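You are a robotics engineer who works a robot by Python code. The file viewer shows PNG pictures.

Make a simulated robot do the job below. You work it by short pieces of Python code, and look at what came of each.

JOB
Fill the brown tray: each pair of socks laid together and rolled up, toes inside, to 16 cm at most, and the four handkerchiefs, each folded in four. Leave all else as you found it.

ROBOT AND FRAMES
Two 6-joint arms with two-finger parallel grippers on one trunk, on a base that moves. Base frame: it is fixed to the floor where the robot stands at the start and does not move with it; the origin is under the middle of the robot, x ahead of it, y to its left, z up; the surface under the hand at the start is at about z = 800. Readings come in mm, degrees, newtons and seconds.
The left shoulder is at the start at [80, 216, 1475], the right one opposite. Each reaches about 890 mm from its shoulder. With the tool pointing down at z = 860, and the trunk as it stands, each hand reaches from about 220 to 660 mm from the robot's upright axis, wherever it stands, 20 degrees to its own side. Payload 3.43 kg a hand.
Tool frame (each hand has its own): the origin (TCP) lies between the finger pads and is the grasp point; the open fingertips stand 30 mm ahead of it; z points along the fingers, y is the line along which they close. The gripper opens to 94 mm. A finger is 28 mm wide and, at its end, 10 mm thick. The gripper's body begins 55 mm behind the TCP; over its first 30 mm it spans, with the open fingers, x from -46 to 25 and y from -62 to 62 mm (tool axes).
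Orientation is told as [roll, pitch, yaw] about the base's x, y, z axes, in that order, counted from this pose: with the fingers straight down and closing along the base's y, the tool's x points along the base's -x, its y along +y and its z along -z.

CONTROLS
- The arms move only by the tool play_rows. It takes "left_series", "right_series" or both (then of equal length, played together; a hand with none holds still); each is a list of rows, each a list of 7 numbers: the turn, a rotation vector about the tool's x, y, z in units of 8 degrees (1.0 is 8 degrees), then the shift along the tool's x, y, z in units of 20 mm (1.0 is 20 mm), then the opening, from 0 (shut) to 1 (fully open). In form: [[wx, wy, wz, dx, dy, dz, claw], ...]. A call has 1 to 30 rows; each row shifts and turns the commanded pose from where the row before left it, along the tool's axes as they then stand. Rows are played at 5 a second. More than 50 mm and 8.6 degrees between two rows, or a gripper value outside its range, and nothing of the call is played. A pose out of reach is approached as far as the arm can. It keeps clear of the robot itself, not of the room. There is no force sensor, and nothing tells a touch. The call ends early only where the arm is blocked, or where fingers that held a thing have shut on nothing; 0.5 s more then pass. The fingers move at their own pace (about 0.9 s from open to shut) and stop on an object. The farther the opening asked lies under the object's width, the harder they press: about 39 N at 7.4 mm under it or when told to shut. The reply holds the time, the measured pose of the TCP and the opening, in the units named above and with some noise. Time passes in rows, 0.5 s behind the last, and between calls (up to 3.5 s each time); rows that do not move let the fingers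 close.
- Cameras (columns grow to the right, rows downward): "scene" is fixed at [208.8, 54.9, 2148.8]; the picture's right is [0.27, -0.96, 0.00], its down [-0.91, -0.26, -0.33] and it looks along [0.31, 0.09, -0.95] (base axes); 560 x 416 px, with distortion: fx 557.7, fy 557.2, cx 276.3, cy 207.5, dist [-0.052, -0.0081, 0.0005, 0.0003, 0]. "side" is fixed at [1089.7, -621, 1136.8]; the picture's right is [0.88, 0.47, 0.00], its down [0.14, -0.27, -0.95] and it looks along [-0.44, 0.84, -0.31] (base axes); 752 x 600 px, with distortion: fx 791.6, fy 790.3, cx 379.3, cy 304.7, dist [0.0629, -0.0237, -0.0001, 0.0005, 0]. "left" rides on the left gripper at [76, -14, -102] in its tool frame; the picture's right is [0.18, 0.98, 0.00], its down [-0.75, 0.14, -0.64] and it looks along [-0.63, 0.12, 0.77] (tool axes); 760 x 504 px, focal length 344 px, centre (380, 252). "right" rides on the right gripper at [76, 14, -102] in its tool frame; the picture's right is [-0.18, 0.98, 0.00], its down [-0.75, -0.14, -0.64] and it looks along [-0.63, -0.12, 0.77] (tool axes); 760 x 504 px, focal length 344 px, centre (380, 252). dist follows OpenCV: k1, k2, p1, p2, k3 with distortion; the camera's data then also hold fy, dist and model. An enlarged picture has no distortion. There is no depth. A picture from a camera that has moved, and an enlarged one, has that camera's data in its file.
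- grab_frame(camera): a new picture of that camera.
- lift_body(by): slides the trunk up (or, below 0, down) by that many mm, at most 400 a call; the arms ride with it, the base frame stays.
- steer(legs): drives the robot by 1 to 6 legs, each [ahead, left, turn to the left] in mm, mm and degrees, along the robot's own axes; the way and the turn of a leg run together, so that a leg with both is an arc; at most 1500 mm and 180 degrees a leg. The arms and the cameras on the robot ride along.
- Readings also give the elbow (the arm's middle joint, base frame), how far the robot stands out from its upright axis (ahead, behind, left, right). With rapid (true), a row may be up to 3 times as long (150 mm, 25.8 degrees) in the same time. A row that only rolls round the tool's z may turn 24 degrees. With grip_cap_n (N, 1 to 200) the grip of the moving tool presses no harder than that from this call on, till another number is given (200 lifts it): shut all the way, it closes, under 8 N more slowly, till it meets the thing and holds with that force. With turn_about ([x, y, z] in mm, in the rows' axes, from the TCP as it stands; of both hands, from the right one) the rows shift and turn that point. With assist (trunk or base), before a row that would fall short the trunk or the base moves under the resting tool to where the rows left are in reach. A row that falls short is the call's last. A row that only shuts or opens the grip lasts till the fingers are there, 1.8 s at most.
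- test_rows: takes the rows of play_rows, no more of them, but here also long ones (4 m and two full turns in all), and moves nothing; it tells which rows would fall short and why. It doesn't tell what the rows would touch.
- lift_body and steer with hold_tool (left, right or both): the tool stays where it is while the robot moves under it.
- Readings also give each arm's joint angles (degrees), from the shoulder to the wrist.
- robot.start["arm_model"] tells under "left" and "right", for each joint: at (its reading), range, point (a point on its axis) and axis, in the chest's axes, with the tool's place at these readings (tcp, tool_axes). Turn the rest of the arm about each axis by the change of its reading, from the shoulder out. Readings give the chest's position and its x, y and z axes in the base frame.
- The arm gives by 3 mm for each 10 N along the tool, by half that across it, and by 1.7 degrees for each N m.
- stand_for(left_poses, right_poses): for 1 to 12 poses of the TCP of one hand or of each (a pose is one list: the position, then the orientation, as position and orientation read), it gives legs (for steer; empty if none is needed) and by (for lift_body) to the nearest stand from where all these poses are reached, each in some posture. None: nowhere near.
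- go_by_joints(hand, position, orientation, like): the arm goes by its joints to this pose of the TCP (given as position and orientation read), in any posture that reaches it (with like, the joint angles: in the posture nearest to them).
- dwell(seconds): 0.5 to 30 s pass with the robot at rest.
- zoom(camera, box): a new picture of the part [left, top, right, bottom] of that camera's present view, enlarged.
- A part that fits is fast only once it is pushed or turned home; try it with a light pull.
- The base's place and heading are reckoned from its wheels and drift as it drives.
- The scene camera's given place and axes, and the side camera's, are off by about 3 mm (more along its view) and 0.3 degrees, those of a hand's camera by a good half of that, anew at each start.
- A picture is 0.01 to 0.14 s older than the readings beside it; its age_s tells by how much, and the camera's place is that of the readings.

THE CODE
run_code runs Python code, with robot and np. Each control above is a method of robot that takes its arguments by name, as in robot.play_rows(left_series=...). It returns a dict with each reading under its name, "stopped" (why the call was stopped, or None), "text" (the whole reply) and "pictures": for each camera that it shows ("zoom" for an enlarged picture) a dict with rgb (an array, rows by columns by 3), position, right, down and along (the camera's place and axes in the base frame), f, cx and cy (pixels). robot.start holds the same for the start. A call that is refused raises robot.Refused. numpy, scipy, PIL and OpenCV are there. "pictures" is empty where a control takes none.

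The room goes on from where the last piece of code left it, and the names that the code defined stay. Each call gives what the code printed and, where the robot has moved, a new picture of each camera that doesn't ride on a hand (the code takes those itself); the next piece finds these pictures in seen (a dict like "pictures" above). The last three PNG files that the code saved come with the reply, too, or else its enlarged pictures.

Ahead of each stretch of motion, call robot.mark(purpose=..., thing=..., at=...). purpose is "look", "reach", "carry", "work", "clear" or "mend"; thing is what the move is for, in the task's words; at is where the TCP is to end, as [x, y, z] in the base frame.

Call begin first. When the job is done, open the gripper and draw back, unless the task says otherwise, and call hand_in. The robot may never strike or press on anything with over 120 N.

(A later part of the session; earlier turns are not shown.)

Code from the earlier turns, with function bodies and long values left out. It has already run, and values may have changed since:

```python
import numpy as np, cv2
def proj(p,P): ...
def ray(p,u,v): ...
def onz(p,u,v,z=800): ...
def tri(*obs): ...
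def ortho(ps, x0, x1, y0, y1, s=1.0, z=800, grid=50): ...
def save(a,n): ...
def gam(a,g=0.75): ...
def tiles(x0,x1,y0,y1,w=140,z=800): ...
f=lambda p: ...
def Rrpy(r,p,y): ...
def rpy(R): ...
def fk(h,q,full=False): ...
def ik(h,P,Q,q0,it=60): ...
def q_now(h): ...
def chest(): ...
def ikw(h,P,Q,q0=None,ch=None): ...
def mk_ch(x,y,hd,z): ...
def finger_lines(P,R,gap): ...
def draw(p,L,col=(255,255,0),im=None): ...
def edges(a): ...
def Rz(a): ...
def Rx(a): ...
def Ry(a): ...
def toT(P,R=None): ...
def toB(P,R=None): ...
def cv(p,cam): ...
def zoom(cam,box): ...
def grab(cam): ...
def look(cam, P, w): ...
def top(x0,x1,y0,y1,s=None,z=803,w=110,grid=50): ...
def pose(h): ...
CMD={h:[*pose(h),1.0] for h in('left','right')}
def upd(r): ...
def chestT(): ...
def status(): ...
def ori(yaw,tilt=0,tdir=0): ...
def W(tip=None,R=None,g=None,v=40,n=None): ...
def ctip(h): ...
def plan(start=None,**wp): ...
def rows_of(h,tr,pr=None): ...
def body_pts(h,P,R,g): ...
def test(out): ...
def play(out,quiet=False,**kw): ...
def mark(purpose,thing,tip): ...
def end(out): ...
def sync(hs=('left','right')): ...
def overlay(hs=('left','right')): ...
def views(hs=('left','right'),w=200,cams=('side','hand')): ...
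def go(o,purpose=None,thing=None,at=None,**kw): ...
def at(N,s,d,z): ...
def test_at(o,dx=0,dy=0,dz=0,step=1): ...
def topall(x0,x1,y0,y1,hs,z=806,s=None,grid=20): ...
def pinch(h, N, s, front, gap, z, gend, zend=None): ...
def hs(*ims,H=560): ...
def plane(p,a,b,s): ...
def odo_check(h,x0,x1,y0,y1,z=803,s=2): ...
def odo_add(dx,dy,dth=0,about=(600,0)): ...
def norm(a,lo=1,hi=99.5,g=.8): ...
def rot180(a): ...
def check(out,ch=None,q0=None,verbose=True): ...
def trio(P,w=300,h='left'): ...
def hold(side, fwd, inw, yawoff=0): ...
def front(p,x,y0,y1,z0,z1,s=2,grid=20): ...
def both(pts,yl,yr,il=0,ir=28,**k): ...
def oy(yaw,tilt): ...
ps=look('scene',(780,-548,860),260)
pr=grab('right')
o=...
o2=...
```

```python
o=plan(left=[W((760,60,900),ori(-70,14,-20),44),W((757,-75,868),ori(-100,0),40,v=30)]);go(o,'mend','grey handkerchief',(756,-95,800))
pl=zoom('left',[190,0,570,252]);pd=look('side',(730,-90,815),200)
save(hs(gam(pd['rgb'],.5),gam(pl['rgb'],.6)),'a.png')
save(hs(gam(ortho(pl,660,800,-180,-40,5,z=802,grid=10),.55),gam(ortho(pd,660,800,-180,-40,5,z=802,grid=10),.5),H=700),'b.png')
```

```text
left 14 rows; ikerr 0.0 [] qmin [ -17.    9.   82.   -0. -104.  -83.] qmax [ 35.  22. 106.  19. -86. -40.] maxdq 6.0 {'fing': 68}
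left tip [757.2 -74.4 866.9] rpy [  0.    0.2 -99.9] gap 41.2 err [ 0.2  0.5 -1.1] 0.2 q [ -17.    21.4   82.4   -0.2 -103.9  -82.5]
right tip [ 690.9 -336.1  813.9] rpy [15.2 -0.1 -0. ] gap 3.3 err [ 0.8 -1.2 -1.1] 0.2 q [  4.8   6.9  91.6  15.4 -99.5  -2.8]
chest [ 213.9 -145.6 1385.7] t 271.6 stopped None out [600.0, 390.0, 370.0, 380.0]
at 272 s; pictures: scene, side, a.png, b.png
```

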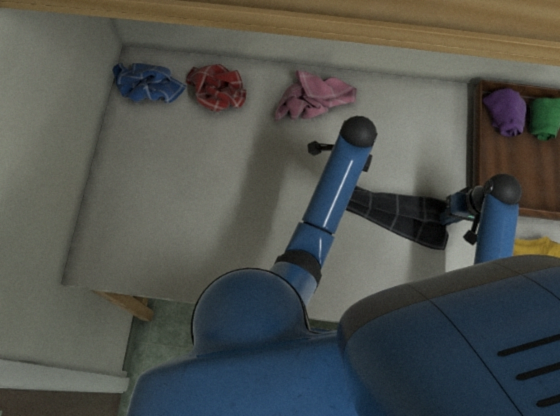

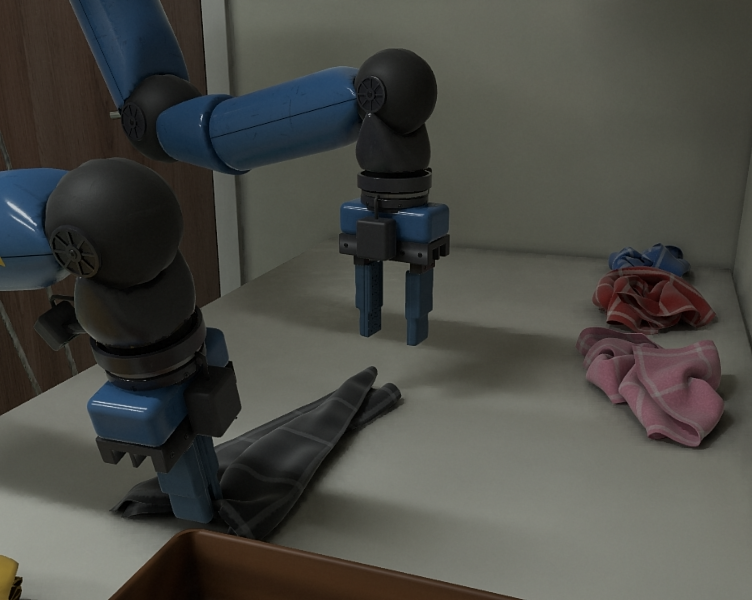

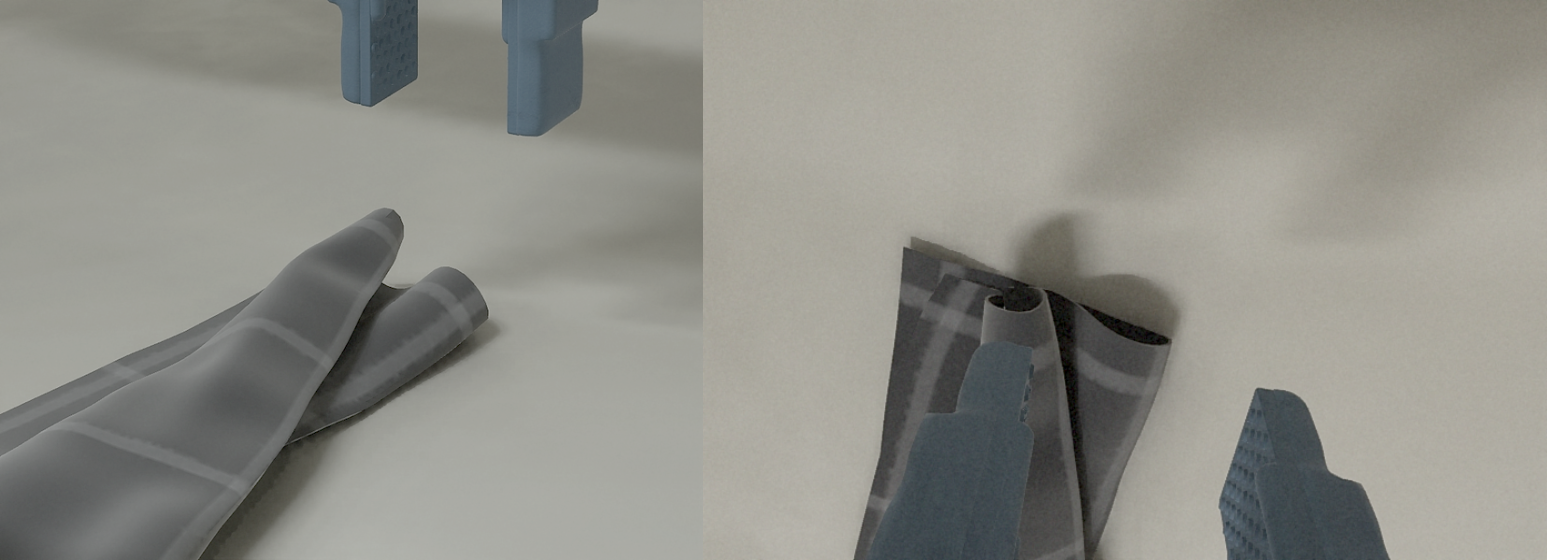

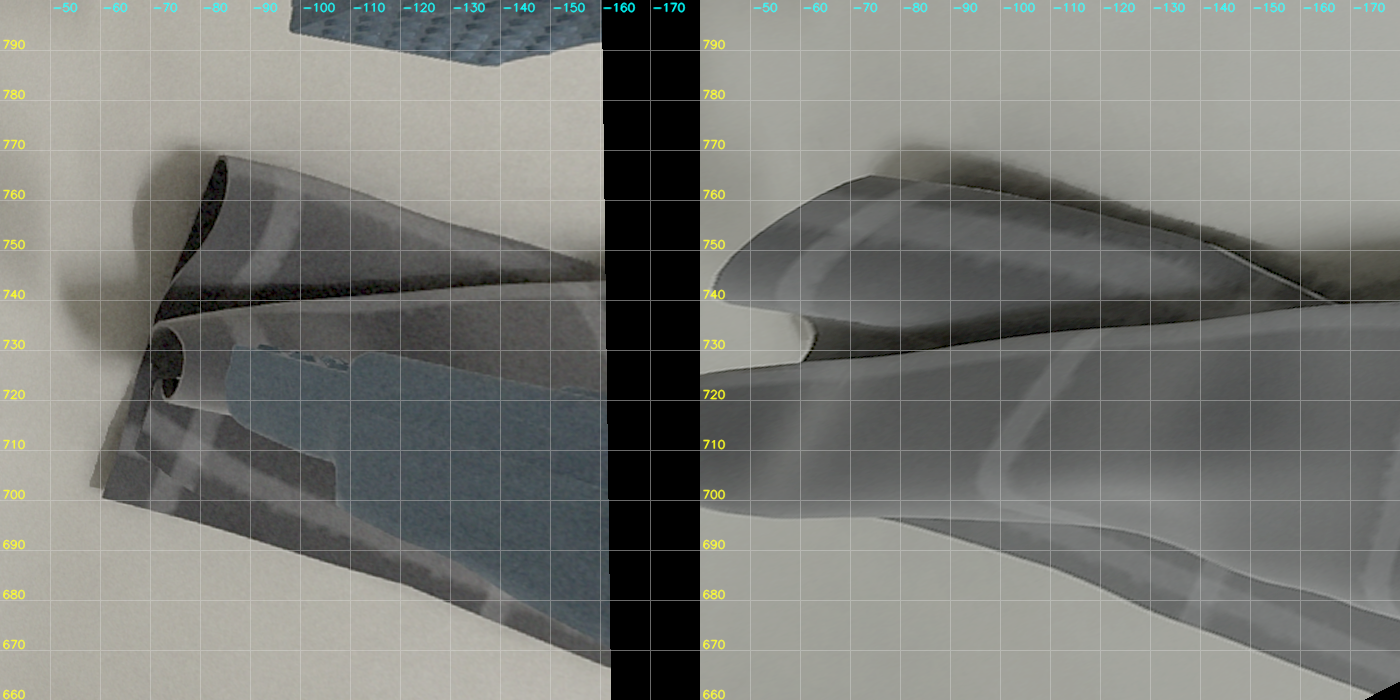

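```python
status()
import inspect
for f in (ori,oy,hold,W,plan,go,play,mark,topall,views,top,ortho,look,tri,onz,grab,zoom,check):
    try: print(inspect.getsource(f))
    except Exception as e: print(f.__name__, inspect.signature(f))
```

```text
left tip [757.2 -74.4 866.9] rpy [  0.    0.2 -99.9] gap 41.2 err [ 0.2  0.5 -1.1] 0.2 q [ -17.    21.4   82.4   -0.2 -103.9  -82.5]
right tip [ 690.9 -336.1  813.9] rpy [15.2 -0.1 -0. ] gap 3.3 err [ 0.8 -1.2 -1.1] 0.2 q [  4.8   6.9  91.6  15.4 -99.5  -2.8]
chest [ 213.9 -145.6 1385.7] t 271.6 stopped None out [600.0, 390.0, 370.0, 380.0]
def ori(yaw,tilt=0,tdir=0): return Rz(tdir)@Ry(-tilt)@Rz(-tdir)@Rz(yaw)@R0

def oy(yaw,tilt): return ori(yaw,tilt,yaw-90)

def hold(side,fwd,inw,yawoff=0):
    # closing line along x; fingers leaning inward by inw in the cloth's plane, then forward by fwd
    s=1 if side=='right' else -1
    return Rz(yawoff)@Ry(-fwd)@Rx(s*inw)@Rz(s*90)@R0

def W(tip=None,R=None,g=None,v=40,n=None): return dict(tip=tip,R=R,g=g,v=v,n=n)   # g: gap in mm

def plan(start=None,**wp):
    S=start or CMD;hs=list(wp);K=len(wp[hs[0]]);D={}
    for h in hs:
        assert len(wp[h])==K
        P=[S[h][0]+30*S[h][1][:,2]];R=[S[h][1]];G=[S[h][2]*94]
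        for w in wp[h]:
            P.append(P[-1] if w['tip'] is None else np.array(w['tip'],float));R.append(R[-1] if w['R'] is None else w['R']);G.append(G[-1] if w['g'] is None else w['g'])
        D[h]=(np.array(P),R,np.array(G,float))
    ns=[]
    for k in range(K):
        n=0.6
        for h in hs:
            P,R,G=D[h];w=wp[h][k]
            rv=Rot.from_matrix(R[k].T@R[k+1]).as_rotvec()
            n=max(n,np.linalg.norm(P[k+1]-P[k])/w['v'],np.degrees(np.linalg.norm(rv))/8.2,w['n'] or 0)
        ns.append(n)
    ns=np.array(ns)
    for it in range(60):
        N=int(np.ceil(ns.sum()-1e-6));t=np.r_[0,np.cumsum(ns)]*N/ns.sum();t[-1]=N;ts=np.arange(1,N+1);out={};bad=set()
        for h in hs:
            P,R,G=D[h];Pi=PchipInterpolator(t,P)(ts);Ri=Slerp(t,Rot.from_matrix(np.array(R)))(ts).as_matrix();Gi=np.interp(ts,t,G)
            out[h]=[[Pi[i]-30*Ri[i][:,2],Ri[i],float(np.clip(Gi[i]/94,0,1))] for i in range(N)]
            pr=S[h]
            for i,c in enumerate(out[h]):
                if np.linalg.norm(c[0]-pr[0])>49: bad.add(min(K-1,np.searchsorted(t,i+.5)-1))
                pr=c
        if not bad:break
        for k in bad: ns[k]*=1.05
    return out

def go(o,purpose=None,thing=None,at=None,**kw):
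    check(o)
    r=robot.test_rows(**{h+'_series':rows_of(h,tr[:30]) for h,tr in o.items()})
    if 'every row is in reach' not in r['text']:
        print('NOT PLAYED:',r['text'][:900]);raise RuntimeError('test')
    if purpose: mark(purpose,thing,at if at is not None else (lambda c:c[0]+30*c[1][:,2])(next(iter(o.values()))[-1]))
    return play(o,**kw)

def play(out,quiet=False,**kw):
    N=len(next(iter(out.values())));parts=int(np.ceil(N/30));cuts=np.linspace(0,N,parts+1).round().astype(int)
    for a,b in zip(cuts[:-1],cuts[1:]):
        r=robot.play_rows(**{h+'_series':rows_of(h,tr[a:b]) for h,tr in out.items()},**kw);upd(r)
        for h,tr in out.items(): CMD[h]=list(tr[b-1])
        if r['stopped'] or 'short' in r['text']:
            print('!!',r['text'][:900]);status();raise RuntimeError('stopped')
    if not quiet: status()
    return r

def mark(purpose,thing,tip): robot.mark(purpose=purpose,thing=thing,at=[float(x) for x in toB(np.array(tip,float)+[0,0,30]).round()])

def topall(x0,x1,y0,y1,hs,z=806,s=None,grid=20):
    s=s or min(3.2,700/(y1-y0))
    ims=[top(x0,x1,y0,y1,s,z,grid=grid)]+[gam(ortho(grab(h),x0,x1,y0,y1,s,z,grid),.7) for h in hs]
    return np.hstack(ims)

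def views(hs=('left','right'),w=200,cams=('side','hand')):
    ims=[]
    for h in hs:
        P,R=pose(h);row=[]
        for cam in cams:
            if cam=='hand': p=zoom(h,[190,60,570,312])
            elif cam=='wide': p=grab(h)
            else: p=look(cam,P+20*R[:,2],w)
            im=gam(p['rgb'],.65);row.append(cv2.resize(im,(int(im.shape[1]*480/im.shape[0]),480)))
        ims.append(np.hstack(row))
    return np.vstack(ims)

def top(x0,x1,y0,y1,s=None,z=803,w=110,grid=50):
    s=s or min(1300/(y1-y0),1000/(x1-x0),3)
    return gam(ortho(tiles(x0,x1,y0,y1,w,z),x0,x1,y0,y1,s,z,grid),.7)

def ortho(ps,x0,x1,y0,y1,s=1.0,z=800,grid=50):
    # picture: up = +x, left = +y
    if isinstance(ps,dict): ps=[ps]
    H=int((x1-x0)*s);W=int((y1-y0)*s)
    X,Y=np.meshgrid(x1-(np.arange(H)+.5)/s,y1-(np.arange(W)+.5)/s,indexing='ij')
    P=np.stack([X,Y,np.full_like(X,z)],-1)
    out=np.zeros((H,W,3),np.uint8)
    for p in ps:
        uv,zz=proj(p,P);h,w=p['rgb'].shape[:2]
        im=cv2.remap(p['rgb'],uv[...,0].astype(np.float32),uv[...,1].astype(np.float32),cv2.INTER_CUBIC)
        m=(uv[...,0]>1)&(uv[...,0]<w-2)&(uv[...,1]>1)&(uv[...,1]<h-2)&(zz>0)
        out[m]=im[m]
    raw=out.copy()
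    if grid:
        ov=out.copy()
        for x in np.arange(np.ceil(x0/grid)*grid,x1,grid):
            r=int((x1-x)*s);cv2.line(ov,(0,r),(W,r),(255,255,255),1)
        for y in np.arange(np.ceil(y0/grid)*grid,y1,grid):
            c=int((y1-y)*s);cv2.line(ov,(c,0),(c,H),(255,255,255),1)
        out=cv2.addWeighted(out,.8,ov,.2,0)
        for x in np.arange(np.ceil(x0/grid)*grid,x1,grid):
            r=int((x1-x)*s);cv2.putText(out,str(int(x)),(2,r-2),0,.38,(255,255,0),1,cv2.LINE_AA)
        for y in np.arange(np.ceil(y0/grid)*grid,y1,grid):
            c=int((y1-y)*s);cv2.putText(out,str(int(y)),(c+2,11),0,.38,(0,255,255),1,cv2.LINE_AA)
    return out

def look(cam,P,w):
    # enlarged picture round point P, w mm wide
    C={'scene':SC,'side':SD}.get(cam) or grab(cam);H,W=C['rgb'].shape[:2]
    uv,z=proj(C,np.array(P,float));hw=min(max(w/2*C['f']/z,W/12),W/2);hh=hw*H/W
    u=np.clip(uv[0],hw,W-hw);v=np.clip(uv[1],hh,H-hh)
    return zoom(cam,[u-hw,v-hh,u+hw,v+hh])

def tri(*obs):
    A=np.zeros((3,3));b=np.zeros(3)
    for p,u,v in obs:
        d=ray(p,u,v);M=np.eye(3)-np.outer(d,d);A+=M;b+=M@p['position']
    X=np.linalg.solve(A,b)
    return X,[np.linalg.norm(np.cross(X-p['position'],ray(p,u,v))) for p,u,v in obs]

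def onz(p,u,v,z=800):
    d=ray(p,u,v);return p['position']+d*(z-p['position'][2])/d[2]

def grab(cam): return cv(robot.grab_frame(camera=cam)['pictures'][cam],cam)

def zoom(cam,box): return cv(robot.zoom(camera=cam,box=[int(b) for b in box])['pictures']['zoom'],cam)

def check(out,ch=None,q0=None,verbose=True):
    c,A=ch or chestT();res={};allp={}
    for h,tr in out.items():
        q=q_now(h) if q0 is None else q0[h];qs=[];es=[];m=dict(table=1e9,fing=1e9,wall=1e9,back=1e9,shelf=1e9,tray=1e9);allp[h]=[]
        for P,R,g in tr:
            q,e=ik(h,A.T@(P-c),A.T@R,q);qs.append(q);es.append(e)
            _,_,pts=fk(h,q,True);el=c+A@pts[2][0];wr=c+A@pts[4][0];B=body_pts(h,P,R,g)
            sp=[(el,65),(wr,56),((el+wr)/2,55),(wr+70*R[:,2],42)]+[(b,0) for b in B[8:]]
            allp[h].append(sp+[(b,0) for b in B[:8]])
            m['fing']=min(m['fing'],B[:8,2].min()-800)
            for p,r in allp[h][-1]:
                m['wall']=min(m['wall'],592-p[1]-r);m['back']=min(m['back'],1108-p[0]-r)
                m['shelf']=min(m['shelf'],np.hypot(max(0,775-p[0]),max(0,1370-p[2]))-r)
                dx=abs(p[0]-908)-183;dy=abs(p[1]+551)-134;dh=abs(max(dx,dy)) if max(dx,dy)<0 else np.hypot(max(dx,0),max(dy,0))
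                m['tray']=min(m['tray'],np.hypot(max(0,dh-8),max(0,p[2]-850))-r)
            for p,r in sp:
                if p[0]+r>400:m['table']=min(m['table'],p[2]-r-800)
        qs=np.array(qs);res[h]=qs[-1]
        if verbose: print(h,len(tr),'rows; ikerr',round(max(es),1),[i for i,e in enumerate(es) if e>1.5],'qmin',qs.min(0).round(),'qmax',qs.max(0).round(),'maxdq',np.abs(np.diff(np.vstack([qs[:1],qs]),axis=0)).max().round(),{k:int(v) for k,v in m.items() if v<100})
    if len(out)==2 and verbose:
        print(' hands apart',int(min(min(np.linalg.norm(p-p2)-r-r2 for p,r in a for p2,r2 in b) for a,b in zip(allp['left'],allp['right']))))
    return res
at 272 s; pictures: none, as the robot has not moved
```

```python
save(topall(560,860,-400,20,['left'],z=804,s=1.9),'a.png')
p=look('side',[700,-200,810],480);save(gam(p['rgb'],.65),'b.png')
save(hs(gam(grab('left')['rgb'],.7),gam(grab('right')['rgb'],.7)),'c.png')
```

```text
at 272 s; pictures: a.png, b.png, c.png
```

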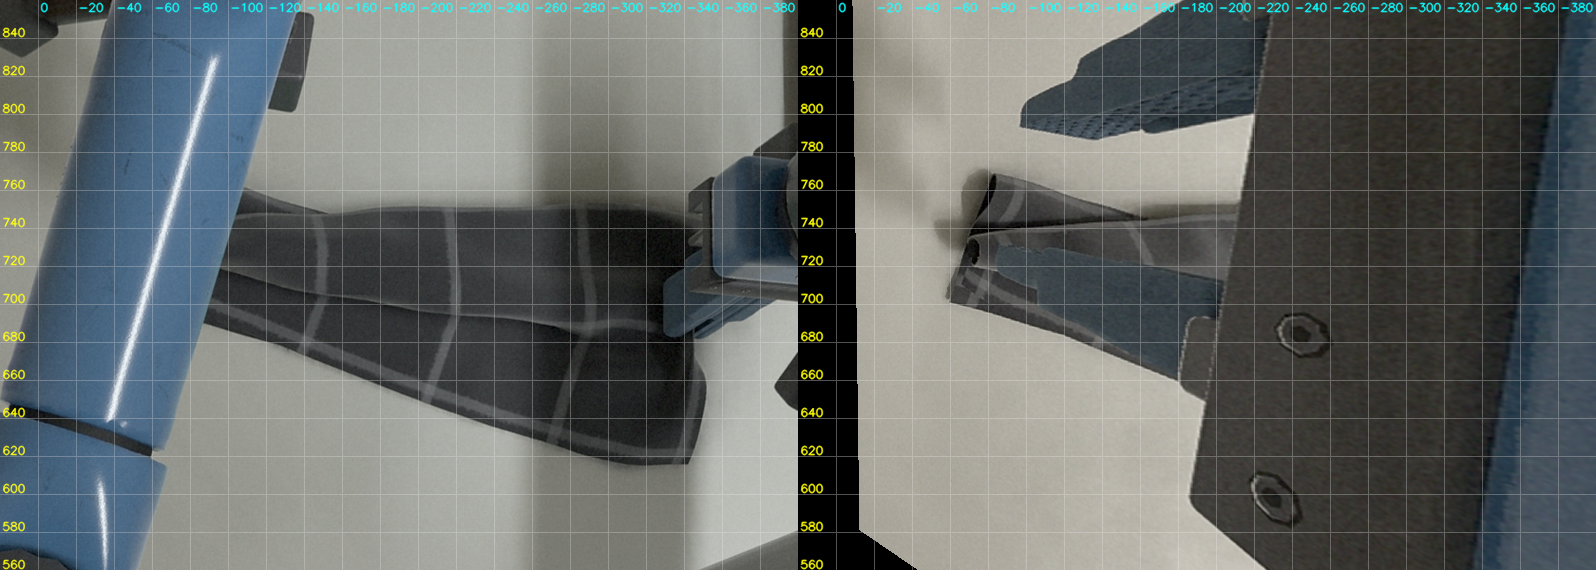

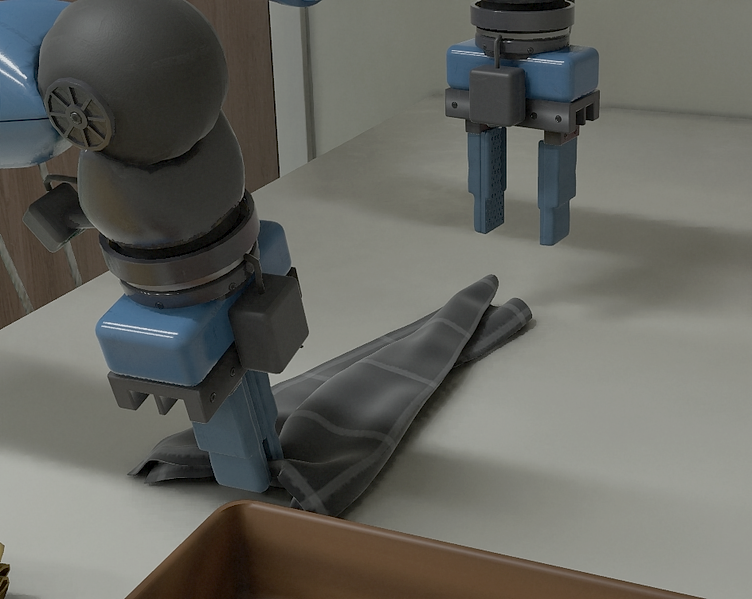

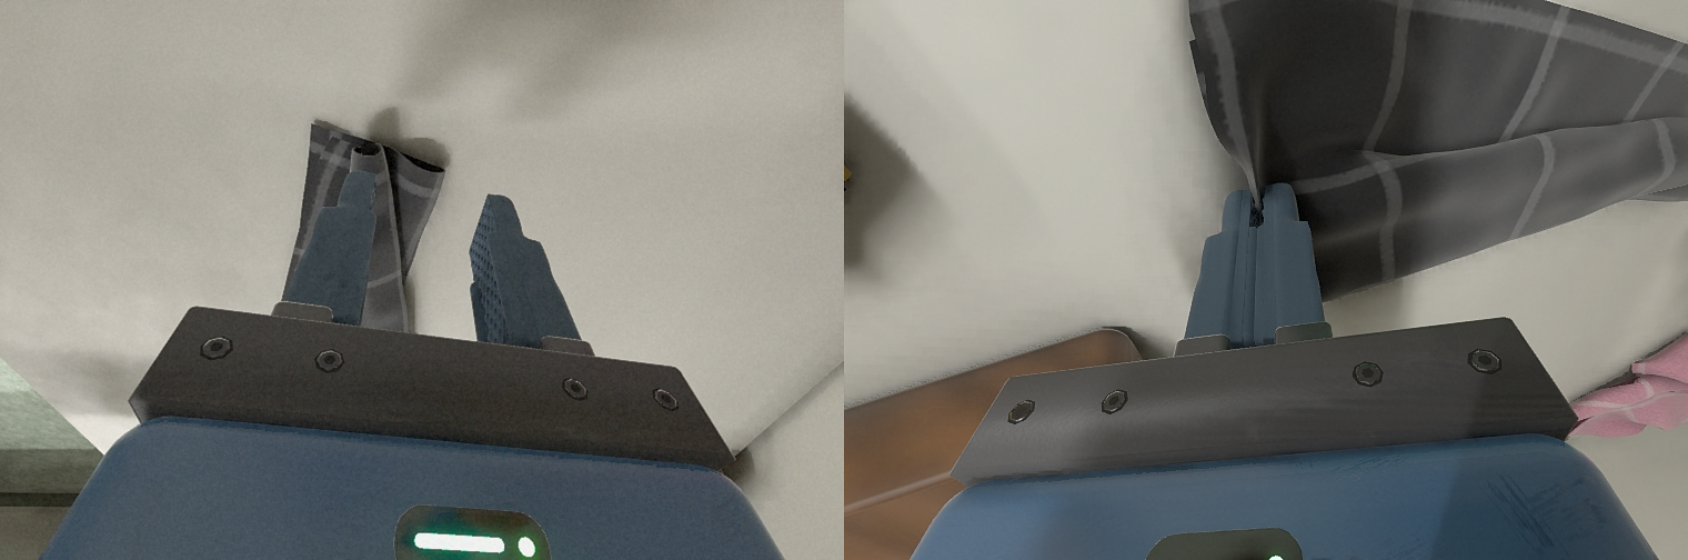

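```python
pa=zoom('left',[270,80,430,186]);pb=look('side',[745,-85,815],130)
save(gam(pa['rgb'],.6),'a.png');save(gam(pb['rgb'],.6),'b.png');print(pa['rgb'].shape,pb['rgb'].shape)
```

```text
(504, 760, 3) (599, 752, 3)
at 272 s; pictures: a.png, b.png
```

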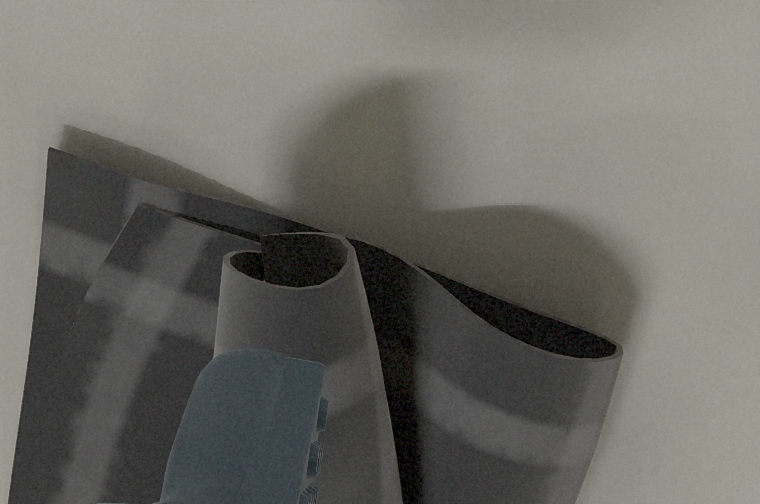

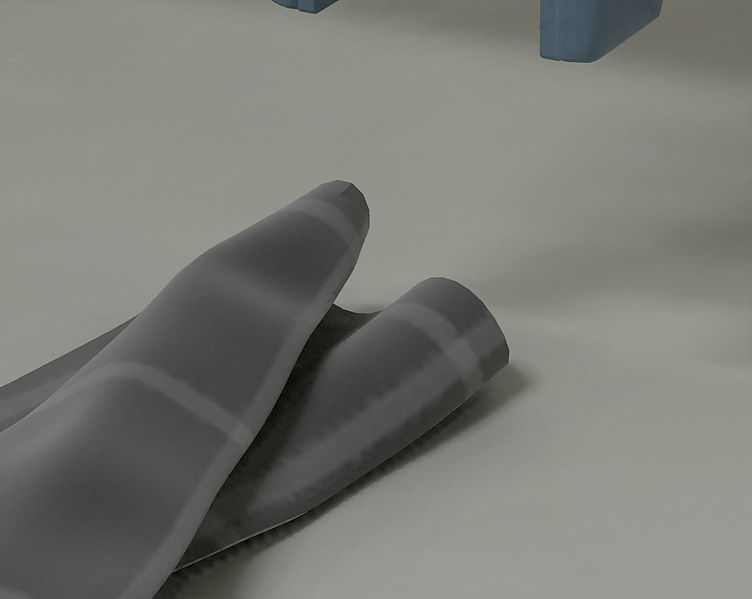

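```python
R=ori(-106,0)
o=plan(left=[W((767,-91,838),R,32,v=30),W((763,-90,812),R,32,v=20),W((762,-90,799.6),R,32,v=10),W((758,-89,799.6),R,12,n=2),W((756,-88.5,799.6),R,0,n=1),W(None,None,0,n=1)])
go(o,'mend','grey handkerchief')
save(views(('left',),160),'a.png')
```

```text
left 8 rows; ikerr 0.0 [] qmin [-19.  22.  68.   0. -98. -87.] qmax [-18.  24.  75.   0. -91. -86.] maxdq 4.0 {'table': 84, 'fing': 0}
left tip [759.  -88.8 803. ] rpy [   0.     0.1 -106. ] gap 1.7 err [ 3.  -0.4  3.4] 0.1 q [-18.5  22.3  69.5  -0.1 -91.9 -87. ]
right tip [ 690.  -335.6  814.3] rpy [15.2 -0.1 -0. ] gap 3.3 err [-0.  -0.7 -0.7] 0.2 q [  4.8   6.8  91.8  15.4 -99.5  -2.7]
chest [ 213.3 -145.3 1385.8] t 273.3 stopped None out [600.0, 390.0, 370.0, 380.0]
at 273 s; pictures: scene, side, a.png
```

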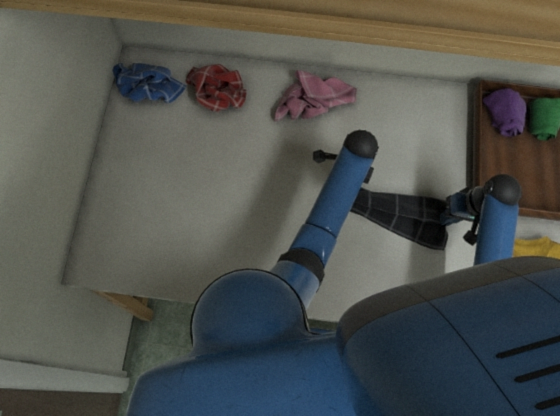

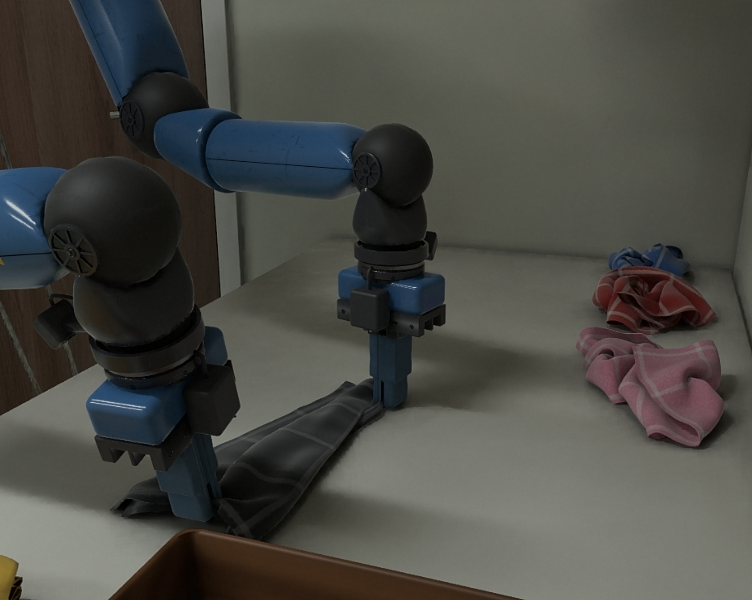

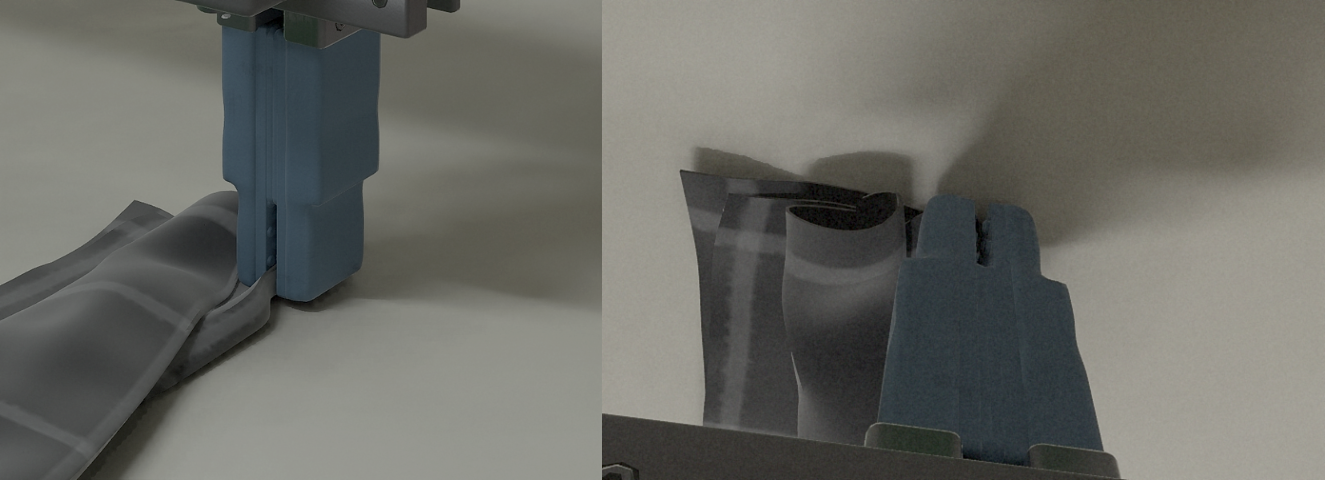

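```python
o=plan(left=[W((772,-91,806),R,0,v=14),W((824,-101,806),R,0,v=18)])
go(o,'mend','grey handkerchief')
save(topall(580,880,-400,20,['left'],z=804,s=1.9),'a.png')
p=look('side',[730,-200,810],440);save(hs(gam(p['rgb'],.65),gam(grab('left')['rgb'],.7)),'b.png')
```

```text
left 5 rows; ikerr 0.0 [] qmin [-18.  24.  46.   0. -91. -88.] qmax [-17.  37.  68.   0. -83. -87.] maxdq 8.0 {'table': 89, 'fing': 4}
left tip [ 824.2 -100.2  804.3] rpy [  -0.4    0.  -106. ] gap 1.7 err [ 0.4  0.7 -1.7] 0.4 q [-17.5  36.9  45.6   0.  -82.9 -88.1]
right tip [ 691.1 -335.   814.2] rpy [15.3 -0.2 -0.1] gap 3.3 err [ 1.  -0.1 -0.9] 0.4 q [  4.8   6.8  91.8  15.5 -99.5  -2.6]
chest [ 214.3 -145.3 1385.7] t 274.7 stopped None out [660.0, 390.0, 370.0, 380.0]
at 275 s; pictures: scene, side, a.png, b.png
```

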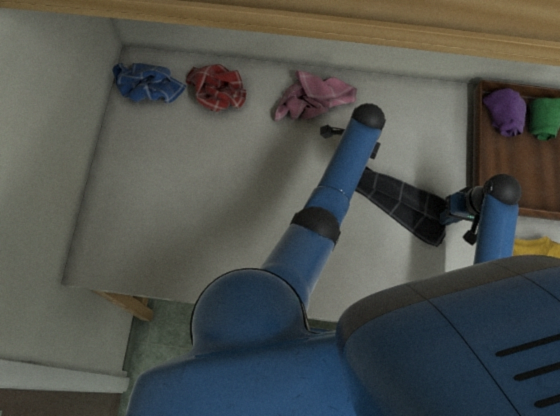

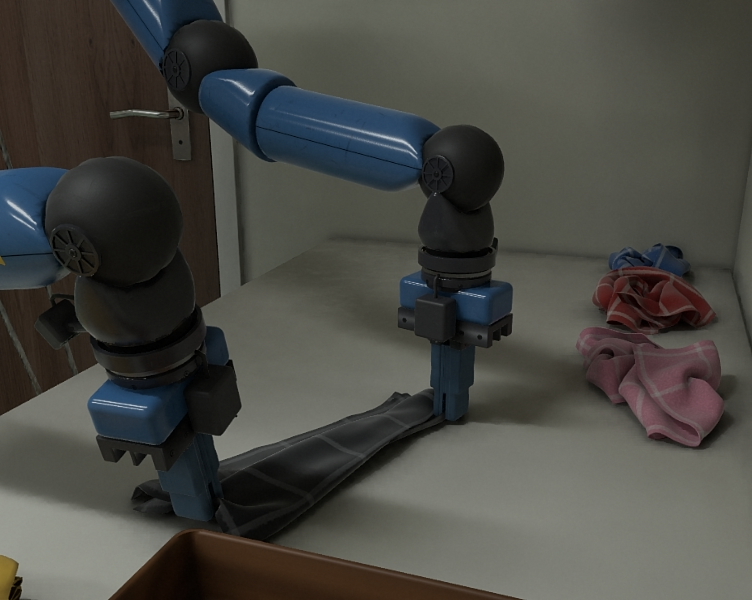

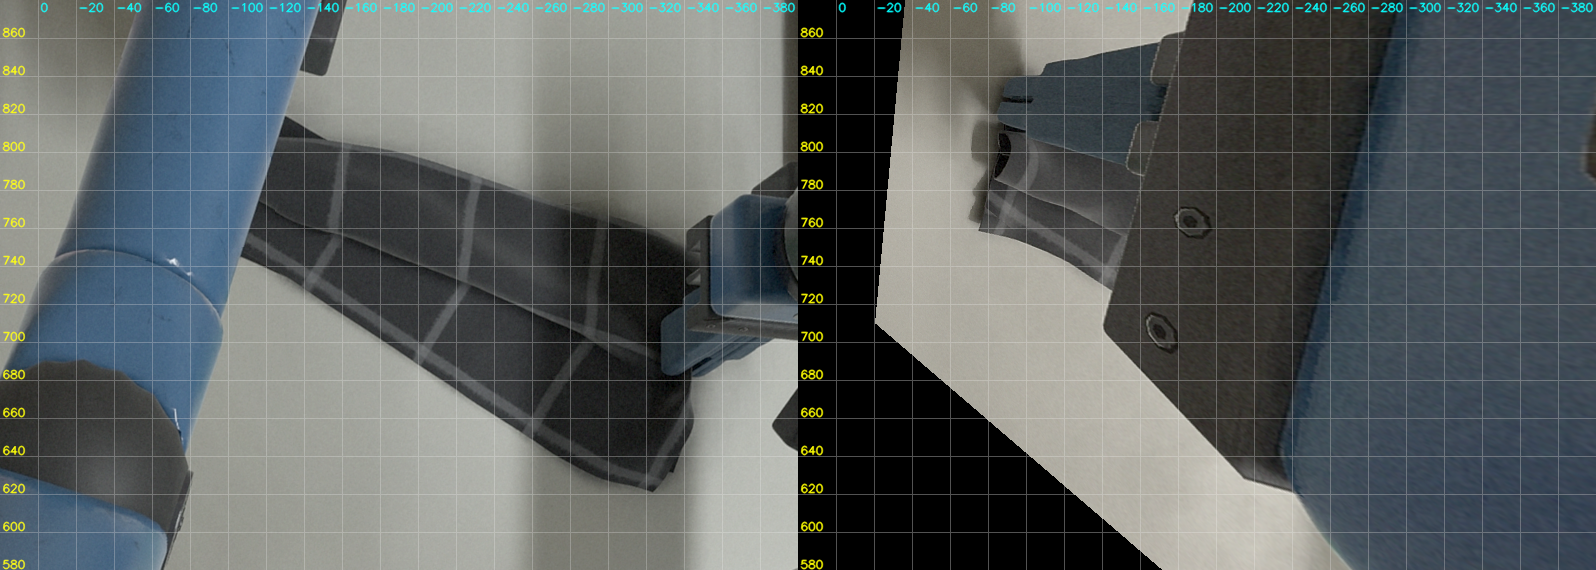

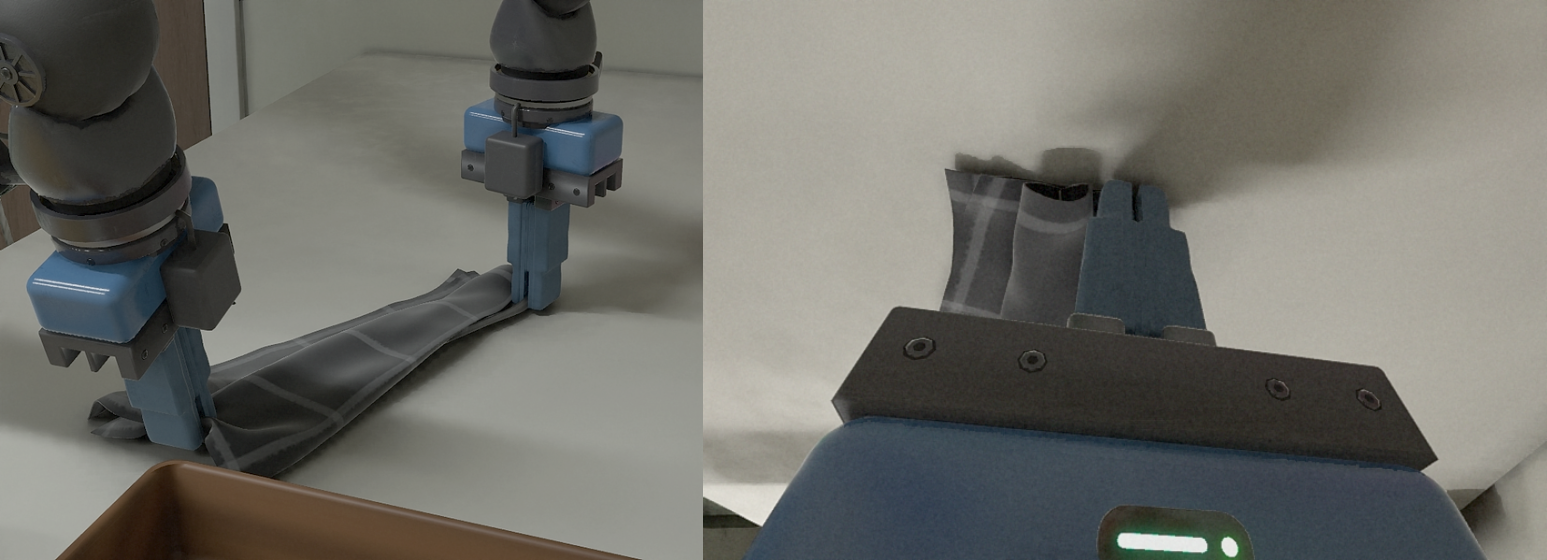

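```python
from scipy.spatial import cKDTree
def cloud(h,P,R,g):
    def box(x,y,z,st=8):
        a=[np.linspace(l,u,max(2,int((u-l)/st)+1)) for l,u in (x,y,z)];G=np.stack(np.meshgrid(*a,indexing='ij'),-1).reshape(-1,3);return G
    s=-1 if h=='left' else 1;w=g*47
    B=np.vstack([box((-14,14),(w,w+10),(0,30)),box((-14,14),(-w-10,-w),(0,30)),box((-14,14),(w,w+16),(-55,0)),box((-14,14),(-w-16,-w),(-55,0)),box((-46,25),(-62,62),(-85,-55)),box((-46,36),(-58,58),(-130,-85)),box((55,100),(14*s-22,14*s+22),(-130,-88)),box((-45,45),(-45,45),(-200,-130))])
    return P+B@R.T
def hdist(a,b): return cKDTree(cloud('left',*a)).query(cloud('right',*b))[0].min()
def tc(tip,R,g=0): return [np.array(tip,float)-30*R[:,2],R,g/94]
for td in (20,35,50):
  for tl in (35,42):
    for yaw in (td,td-90):
        R=ori(yaw,tl,td);c=tc((760,-100,810),R);pts=cloud('right',*c);low=pts[pts[:,2]<pts[:,2].min()+.5].mean(0)
        tip=np.array([760,-100,810])+np.array([757,-100,801])-low;c=tc(tip,R)
        print(td,tl,yaw,tip.round(),round(hdist(CMD['left'],c)))
        check({'right':[c],'left':[CMD['left']]})
```

```text
20 35 20 [768. -96. 809.] 2
right 1 rows; ikerr 0.0 [] qmin [-33.   9.  82.  -8. -57.  15.] qmax [-33.   9.  82.  -8. -57.  15.] maxdq 0.0 {'table': 49, 'fing': 2}
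left 1 rows; ikerr 0.0 [] qmin [-18.  36.  47.   0. -83. -88.] qmax [-18.  36.  47.   0. -83. -88.] maxdq 0.0 {'table': 91, 'fing': 6}
 hands apart 11
20 35 -70 [765. -97. 807.] 1
right 1 rows; ikerr 0.0 [] qmin [-33.   9.  82.  -8. -56. 105.] qmax [-33.   9.  82.  -8. -56. 105.] maxdq 0.0 {'table': 40, 'fing': 1}
left 1 rows; ikerr 0.0 [] qmin [-18.  36.  47.   0. -83. -88.] qmax [-18.  36.  47.   0. -83. -88.] maxdq 0.0 {'table': 91, 'fing': 6}
 hands apart 15
20 42 20 [767. -96. 810.] 5
right 1 rows; ikerr 0.0 [] qmin [-33.   6.  83. -12. -48.  17.] qmax [-33.   6.  83. -12. -48.  17.] maxdq 0.0 {'table': 31, 'fing': 2}
left 1 rows; ikerr 0.0 [] qmin [-18.  36.  47.   0. -83. -88.] qmax [-18.  36.  47.   0. -83. -88.] maxdq 0.0 {'table': 91, 'fing': 6}
 hands apart 34
20 42 -70 [764. -97. 808.] 2
right 1 rows; ikerr 0.0 [] qmin [-33.   5.  83. -12. -48. 108.] qmax [-33.   5.  83. -12. -48. 108.] maxdq 0.0 {'table': 29, 'fing': 1}
left 1 rows; ikerr 0.0 [] qmin [-18.  36.  47.   0. -83. -88.] qmax [-18.  36.  47.   0. -83. -88.] maxdq 0.0 {'table': 91, 'fing': 6}
 hands apart 30
35 35 35 [766. -93. 809.] 2
right 1 rows; ikerr 0.0 [] qmin [-28.   9.  82.   5. -56.  -9.] qmax [-28.   9.  82.   5. -56.  -9.] maxdq 0.0 {'table': 49, 'fing': 2}
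left 1 rows; ikerr 0.0 [] qmin [-18.  36.  47.   0. -83. -88.] qmax [-18.  36.  47.   0. -83. -88.] maxdq 0.0 {'table': 91, 'fing': 6}
 hands apart 24
35 35 -55 [764. -95. 807.] 1
right 1 rows; ikerr 0.0 [] qmin [-28.   8.  82.   5. -56.  81.] qmax [-28.   8.  82.   5. -56.  81.] maxdq 0.0 {'table': 40, 'fing': 1}
left 1 rows; ikerr 0.0 [] qmin [-18.  36.  47.   0. -83. -88.] qmax [-18.  36.  47.   0. -83. -88.] maxdq 0.0 {'table': 91, 'fing': 6}
 hands apart 27
35 42 35 [766. -94. 810.] 2
right 1 rows; ikerr 0.0 [] qmin [-28.   5.  84.   7. -47. -11.] qmax [-28.   5.  84.   7. -47. -11.] maxdq 0.0 {'table': 31, 'fing': 2}
left 1 rows; ikerr 0.0 [] qmin [-18.  36.  47.   0. -83. -88.] qmax [-18.  36.  47.   0. -83. -88.] maxdq 0.0 {'table': 91, 'fing': 6}
 hands apart 35
35 42 -55 [763. -96. 808.] 2
right 1 rows; ikerr 0.0 [] qmin [-28.   5.  84.   7. -47.  79.] qmax [-28.   5.  84.   7. -47.  79.] maxdq 0.0 {'table': 29, 'fing': 1}
left 1 rows; ikerr 0.0 [] qmin [-18.  36.  47.   0. -83. -88.] qmax [-18.  36.  47.   0. -83. -88.] maxdq 0.0 {'table': 91, 'fing': 6}
 hands apart 30
50 35 50 [764. -91. 809.] 1
right 1 rows; ikerr 0.0 [] qmin [-24.  10.  80.  17. -60. -31.] qmax [-24.  10.  80.  17. -60. -31.] maxdq 0.0 {'table': 49, 'fing': 2}
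left 1 rows; ikerr 0.0 [] qmin [-18.  36.  47.   0. -83. -88.] qmax [-18.  36.  47.   0. -83. -88.] maxdq 0.0 {'table': 91, 'fing': 6}
 hands apart 18
50 35 -40 [762. -94. 807.] 1
right 1 rows; ikerr 0.0 [] qmin [-24.  10.  80.  17. -59.  58.] qmax [-24.  10.  80.  17. -59.  58.] maxdq 0.0 {'table': 40, 'fing': 1}
left 1 rows; ikerr 0.0 [] qmin [-18.  36.  47.   0. -83. -88.] qmax [-18.  36.  47.   0. -83. -88.] maxdq 0.0 {'table': 91, 'fing': 6}
 hands apart 20
50 42 50 [764. -92. 810.] 1
right 1 rows; ikerr 0.0 [] qmin [-22.   7.  81.  23. -52. -36.] qmax [-22.   7.  81.  23. -52. -36.] maxdq 0.0 {'table': 31, 'fing': 2}
left 1 rows; ikerr 0.0 [] qmin [-18.  36.  47.   0. -83. -88.] qmax [-18.  36.  47.   0. -83. -88.] maxdq 0.0 {'table': 91, 'fing': 6}
 hands apart 34
50 42 -40 [762. -94. 808.] 1
right 1 rows; ikerr 0.0 [] qmin [-22.   7.  81.  24. -52.  53.] qmax [-22.   7.  81.  24. -52.  53.] maxdq 0.0 {'table': 29, 'fing': 1}
left 1 rows; ikerr 0.0 [] qmin [-18.  36.  47.   0. -83. -88.] qmax [-18.  36.  47.   0. -83. -88.] maxdq 0.0 {'table': 91, 'fing': 6}
 hands apart 32
at 275 s; pictures: none, as the robot has not moved
```

```python
def cloud(h,P,R,g):
    def box(x,y,z,st=6):
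        a=[np.linspace(l,u,max(2,int((u-l)/st)+1)) for l,u in (x,y,z)];G=np.stack(np.meshgrid(*a,indexing='ij'),-1).reshape(-1,3);return G
    s=-1 if h=='left' else 1;w=g*47
    B=np.vstack([box((-14,14),(w,w+10),(0,30)),box((-14,14),(-w-10,-w),(0,30)),box((-14,14),(w,w+16),(-55,0)),box((-14,14),(-w-16,-w),(-55,0)),box((-25,25),(-62,62),(-115,-55)),box((-48,-20),(-22,22),(-110,-58)),box((55,100),(14*s-22,14*s+22),(-130,-88)),box((-40,40),(-40,40),(-200,-115))])
    return P+B@R.T
def touch(h,xy,R,g=0,z=801):
    c=tc((xy[0],xy[1],810),R,g);pts=cloud(h,*c);low=pts[pts[:,2]<pts[:,2].min()+.3].mean(0)
    return np.array([xy[0],xy[1],810.])+np.array([xy[0],xy[1],z])-low
for Lt in (0,12):
  L=tc((824,-101,806),ori(-106,Lt,-150))
  for xy in ((757,-100),(748,-116)):
    for td,tl in ((30,42),(45,42),(60,40)):
      for yaw in (td,td-90):
        R=ori(yaw,tl,td);tip=touch('right',xy,R);c=tc(tip,R)
        print(Lt,xy,td,tl,yaw,tip.round(),round(hdist(L,c)))
for z in (1386,1320):
  for tl in (0,15,25):
    print(z,tl);check({'left':[tc((874,-126,806),ori(-116,tl,154))]},ch=(np.array([214,-145,z]),chestT()[1]))
```

```text
0 (757, -100) 30 42 30 [766. -95. 810.] 10
0 (757, -100) 30 42 -60 [763. -96. 808.] 3
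0 (757, -100) 45 42 45 [764. -93. 810.] 8
0 (757, -100) 45 42 -45 [762. -95. 808.] 3
0 (757, -100) 60 40 60 [762. -91. 810.] 3
0 (757, -100) 60 40 -30 [761. -93. 807.] 2
0 (748, -116) 30 42 30 [ 757. -111.  810.] 25
0 (748, -116) 30 42 -60 [ 754. -112.  808.] 16
0 (748, -116) 45 42 45 [ 755. -109.  810.] 25
0 (748, -116) 45 42 -45 [ 753. -111.  808.] 16
0 (748, -116) 60 40 60 [ 753. -107.  810.] 21
0 (748, -116) 60 40 -30 [ 752. -109.  807.] 12
12 (757, -100) 30 42 30 [766. -95. 810.] 29
12 (757, -100) 30 42 -60 [763. -96. 808.] 21
12 (757, -100) 45 42 45 [764. -93. 810.] 27
12 (757, -100) 45 42 -45 [762. -95. 808.] 18
12 (757, -100) 60 40 60 [762. -91. 810.] 20
12 (757, -100) 60 40 -30 [761. -93. 807.] 12
12 (748, -116) 30 42 30 [ 757. -111.  810.] 41
12 (748, -116) 30 42 -60 [ 754. -112.  808.] 36
12 (748, -116) 45 42 45 [ 755. -109.  810.] 42
12 (748, -116) 45 42 -45 [ 753. -111.  808.] 36
12 (748, -116) 60 40 60 [ 753. -107.  810.] 38
12 (748, -116) 60 40 -30 [ 752. -109.  807.] 29
1386 0
left 1 rows; ikerr 19.6 [0] qmin [-18.  53.  17.   0. -69. -97.] qmax [-18.  53.  17.   0. -69. -97.] maxdq 0.0 {'table': 91, 'fing': 6}
1386 15
left 1 rows; ikerr 71.9 [0] qmin [-19.  54.  17.  -2. -84. -96.] qmax [-19.  54.  17.  -2. -84. -96.] maxdq 0.0 {'table': 72, 'fing': 3}
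1386 25
left 1 rows; ikerr 107.4 [0] qmin [-19.  55.  17.  -2. -94. -96.] qmax [-19.  55.  17.  -2. -94. -96.] maxdq 0.0 {'table': 56, 'fing': 1}
1320 0
left 1 rows; ikerr 0.0 [] qmin [-18.  50.  34.   0. -84. -97.] qmax [-18.  50.  34.   0. -84. -97.] maxdq 0.0 {'table': 91, 'fing': 6}
1320 15
left 1 rows; ikerr 45.6 [0] qmin [-19.  59.  17.  -2. -90. -96.] qmax [-19.  59.  17.  -2. -90. -96.] maxdq 0.0 {'table': 72, 'fing': 3}
1320 25
left 1 rows; ikerr 82.6 [0] qmin [-19.  59.  17.  -2. -99. -96.] qmax [-19.  59.  17.  -2. -99. -96.] maxdq 0.0 {'table': 56, 'fing': 1}
at 275 s; pictures: none, as the robot has not moved
```

```python
mark('mend','grey handkerchief',(755,-109,808))
r=robot.lift_body(by=-72,hold_tool='both');upd(r);status()
sync();CMD['left'][2]=0;CMD['right'][2]=0
Rp=ori(45,42,45);R1=ori(0,15,90)
o=plan(right=[W((690,-338,805),R1,0,v=12),W((690,-340,805),R1,26,n=2),W((688,-350,840),ori(3,17,85),26,v=22),W((700,-270,868),ori(25,30,62),6,v=42),W((742,-135,850),Rp,0,v=42),W((753,-111,822),Rp,0,v=22)])
o['left']=[CMD['left']]*len(o['right'])
print(min(hdist(a,b) for a,b in zip(o['left'],o['right'])));check(o)
del o['left'];go(o,'mend','grey handkerchief')
save(topall(580,880,-400,20,['left'],z=804,s=1.9),'a.png')
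p=look('side',[770,-130,810],260);save(hs(gam(p['rgb'],.65),gam(grab('left')['rgb'],.7),gam(grab('right')['rgb'],.7),H=460),'b.png')
```

```text
left tip [ 824.2 -100.4  804.5] rpy [  -0.3    0.1 -105.9] gap 1.7 err [ 0.4  0.6 -1.5] 0.3 q [-17.5  34.9  62.3  -0.1 -97.4 -88.1]
right tip [ 690.7 -335.3  814.9] rpy [15.3 -0.2 -0.1] gap 3.3 err [ 0.6 -0.5 -0.2] 0.4 q [   4.8    8.5  102.8   16.4 -111.8    0.9]
chest [ 213.6 -145.  1313.3] t 276.6 stopped None out [660.0, 390.0, 370.0, 380.0]
29.275958487266337
right 14 rows; ikerr 0.6 [] qmin [ -22.    1.  101.   16. -115.  -25.] qmax [  8.   8. 116.  26. -66.   0.] maxdq 9.0 {'table': 43, 'fing': 0, 'tray': 21}
left 14 rows; ikerr 0.0 [] qmin [-17.  35.  62.  -0. -97. -88.] qmax [-17.  35.  62.  -0. -97. -88.] maxdq 0.0 {'table': 89, 'fing': 4}
 hands apart 20
right 14 rows; ikerr 0.6 [] qmin [ -22.    1.  101.   16. -115.  -25.] qmax [  8.   8. 116.  26. -66.   0.] maxdq 9.0 {'table': 43, 'fing': 0, 'tray': 21}
left tip [ 824.5 -100.   804.1] rpy [  -0.3    0.2 -105.9] gap 1.7 err [ 0.2  0.3 -0.4] 0.1 q [-17.5  34.8  62.3  -0.2 -97.3 -88.1]
right tip [ 752.7 -111.   821. ] rpy [  0.2 -41.8  45. ] gap 0.0 err [-0.1 -0.1 -0.9] 0.3 q [-22.    3.6 100.7  17.  -65.9 -25. ]
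chest [ 213.8 -144.9 1313.2] t 280.5 stopped None out [660.0, 390.0, 370.0, 380.0]
at 280 s; pictures: scene, side, a.png, b.png
```

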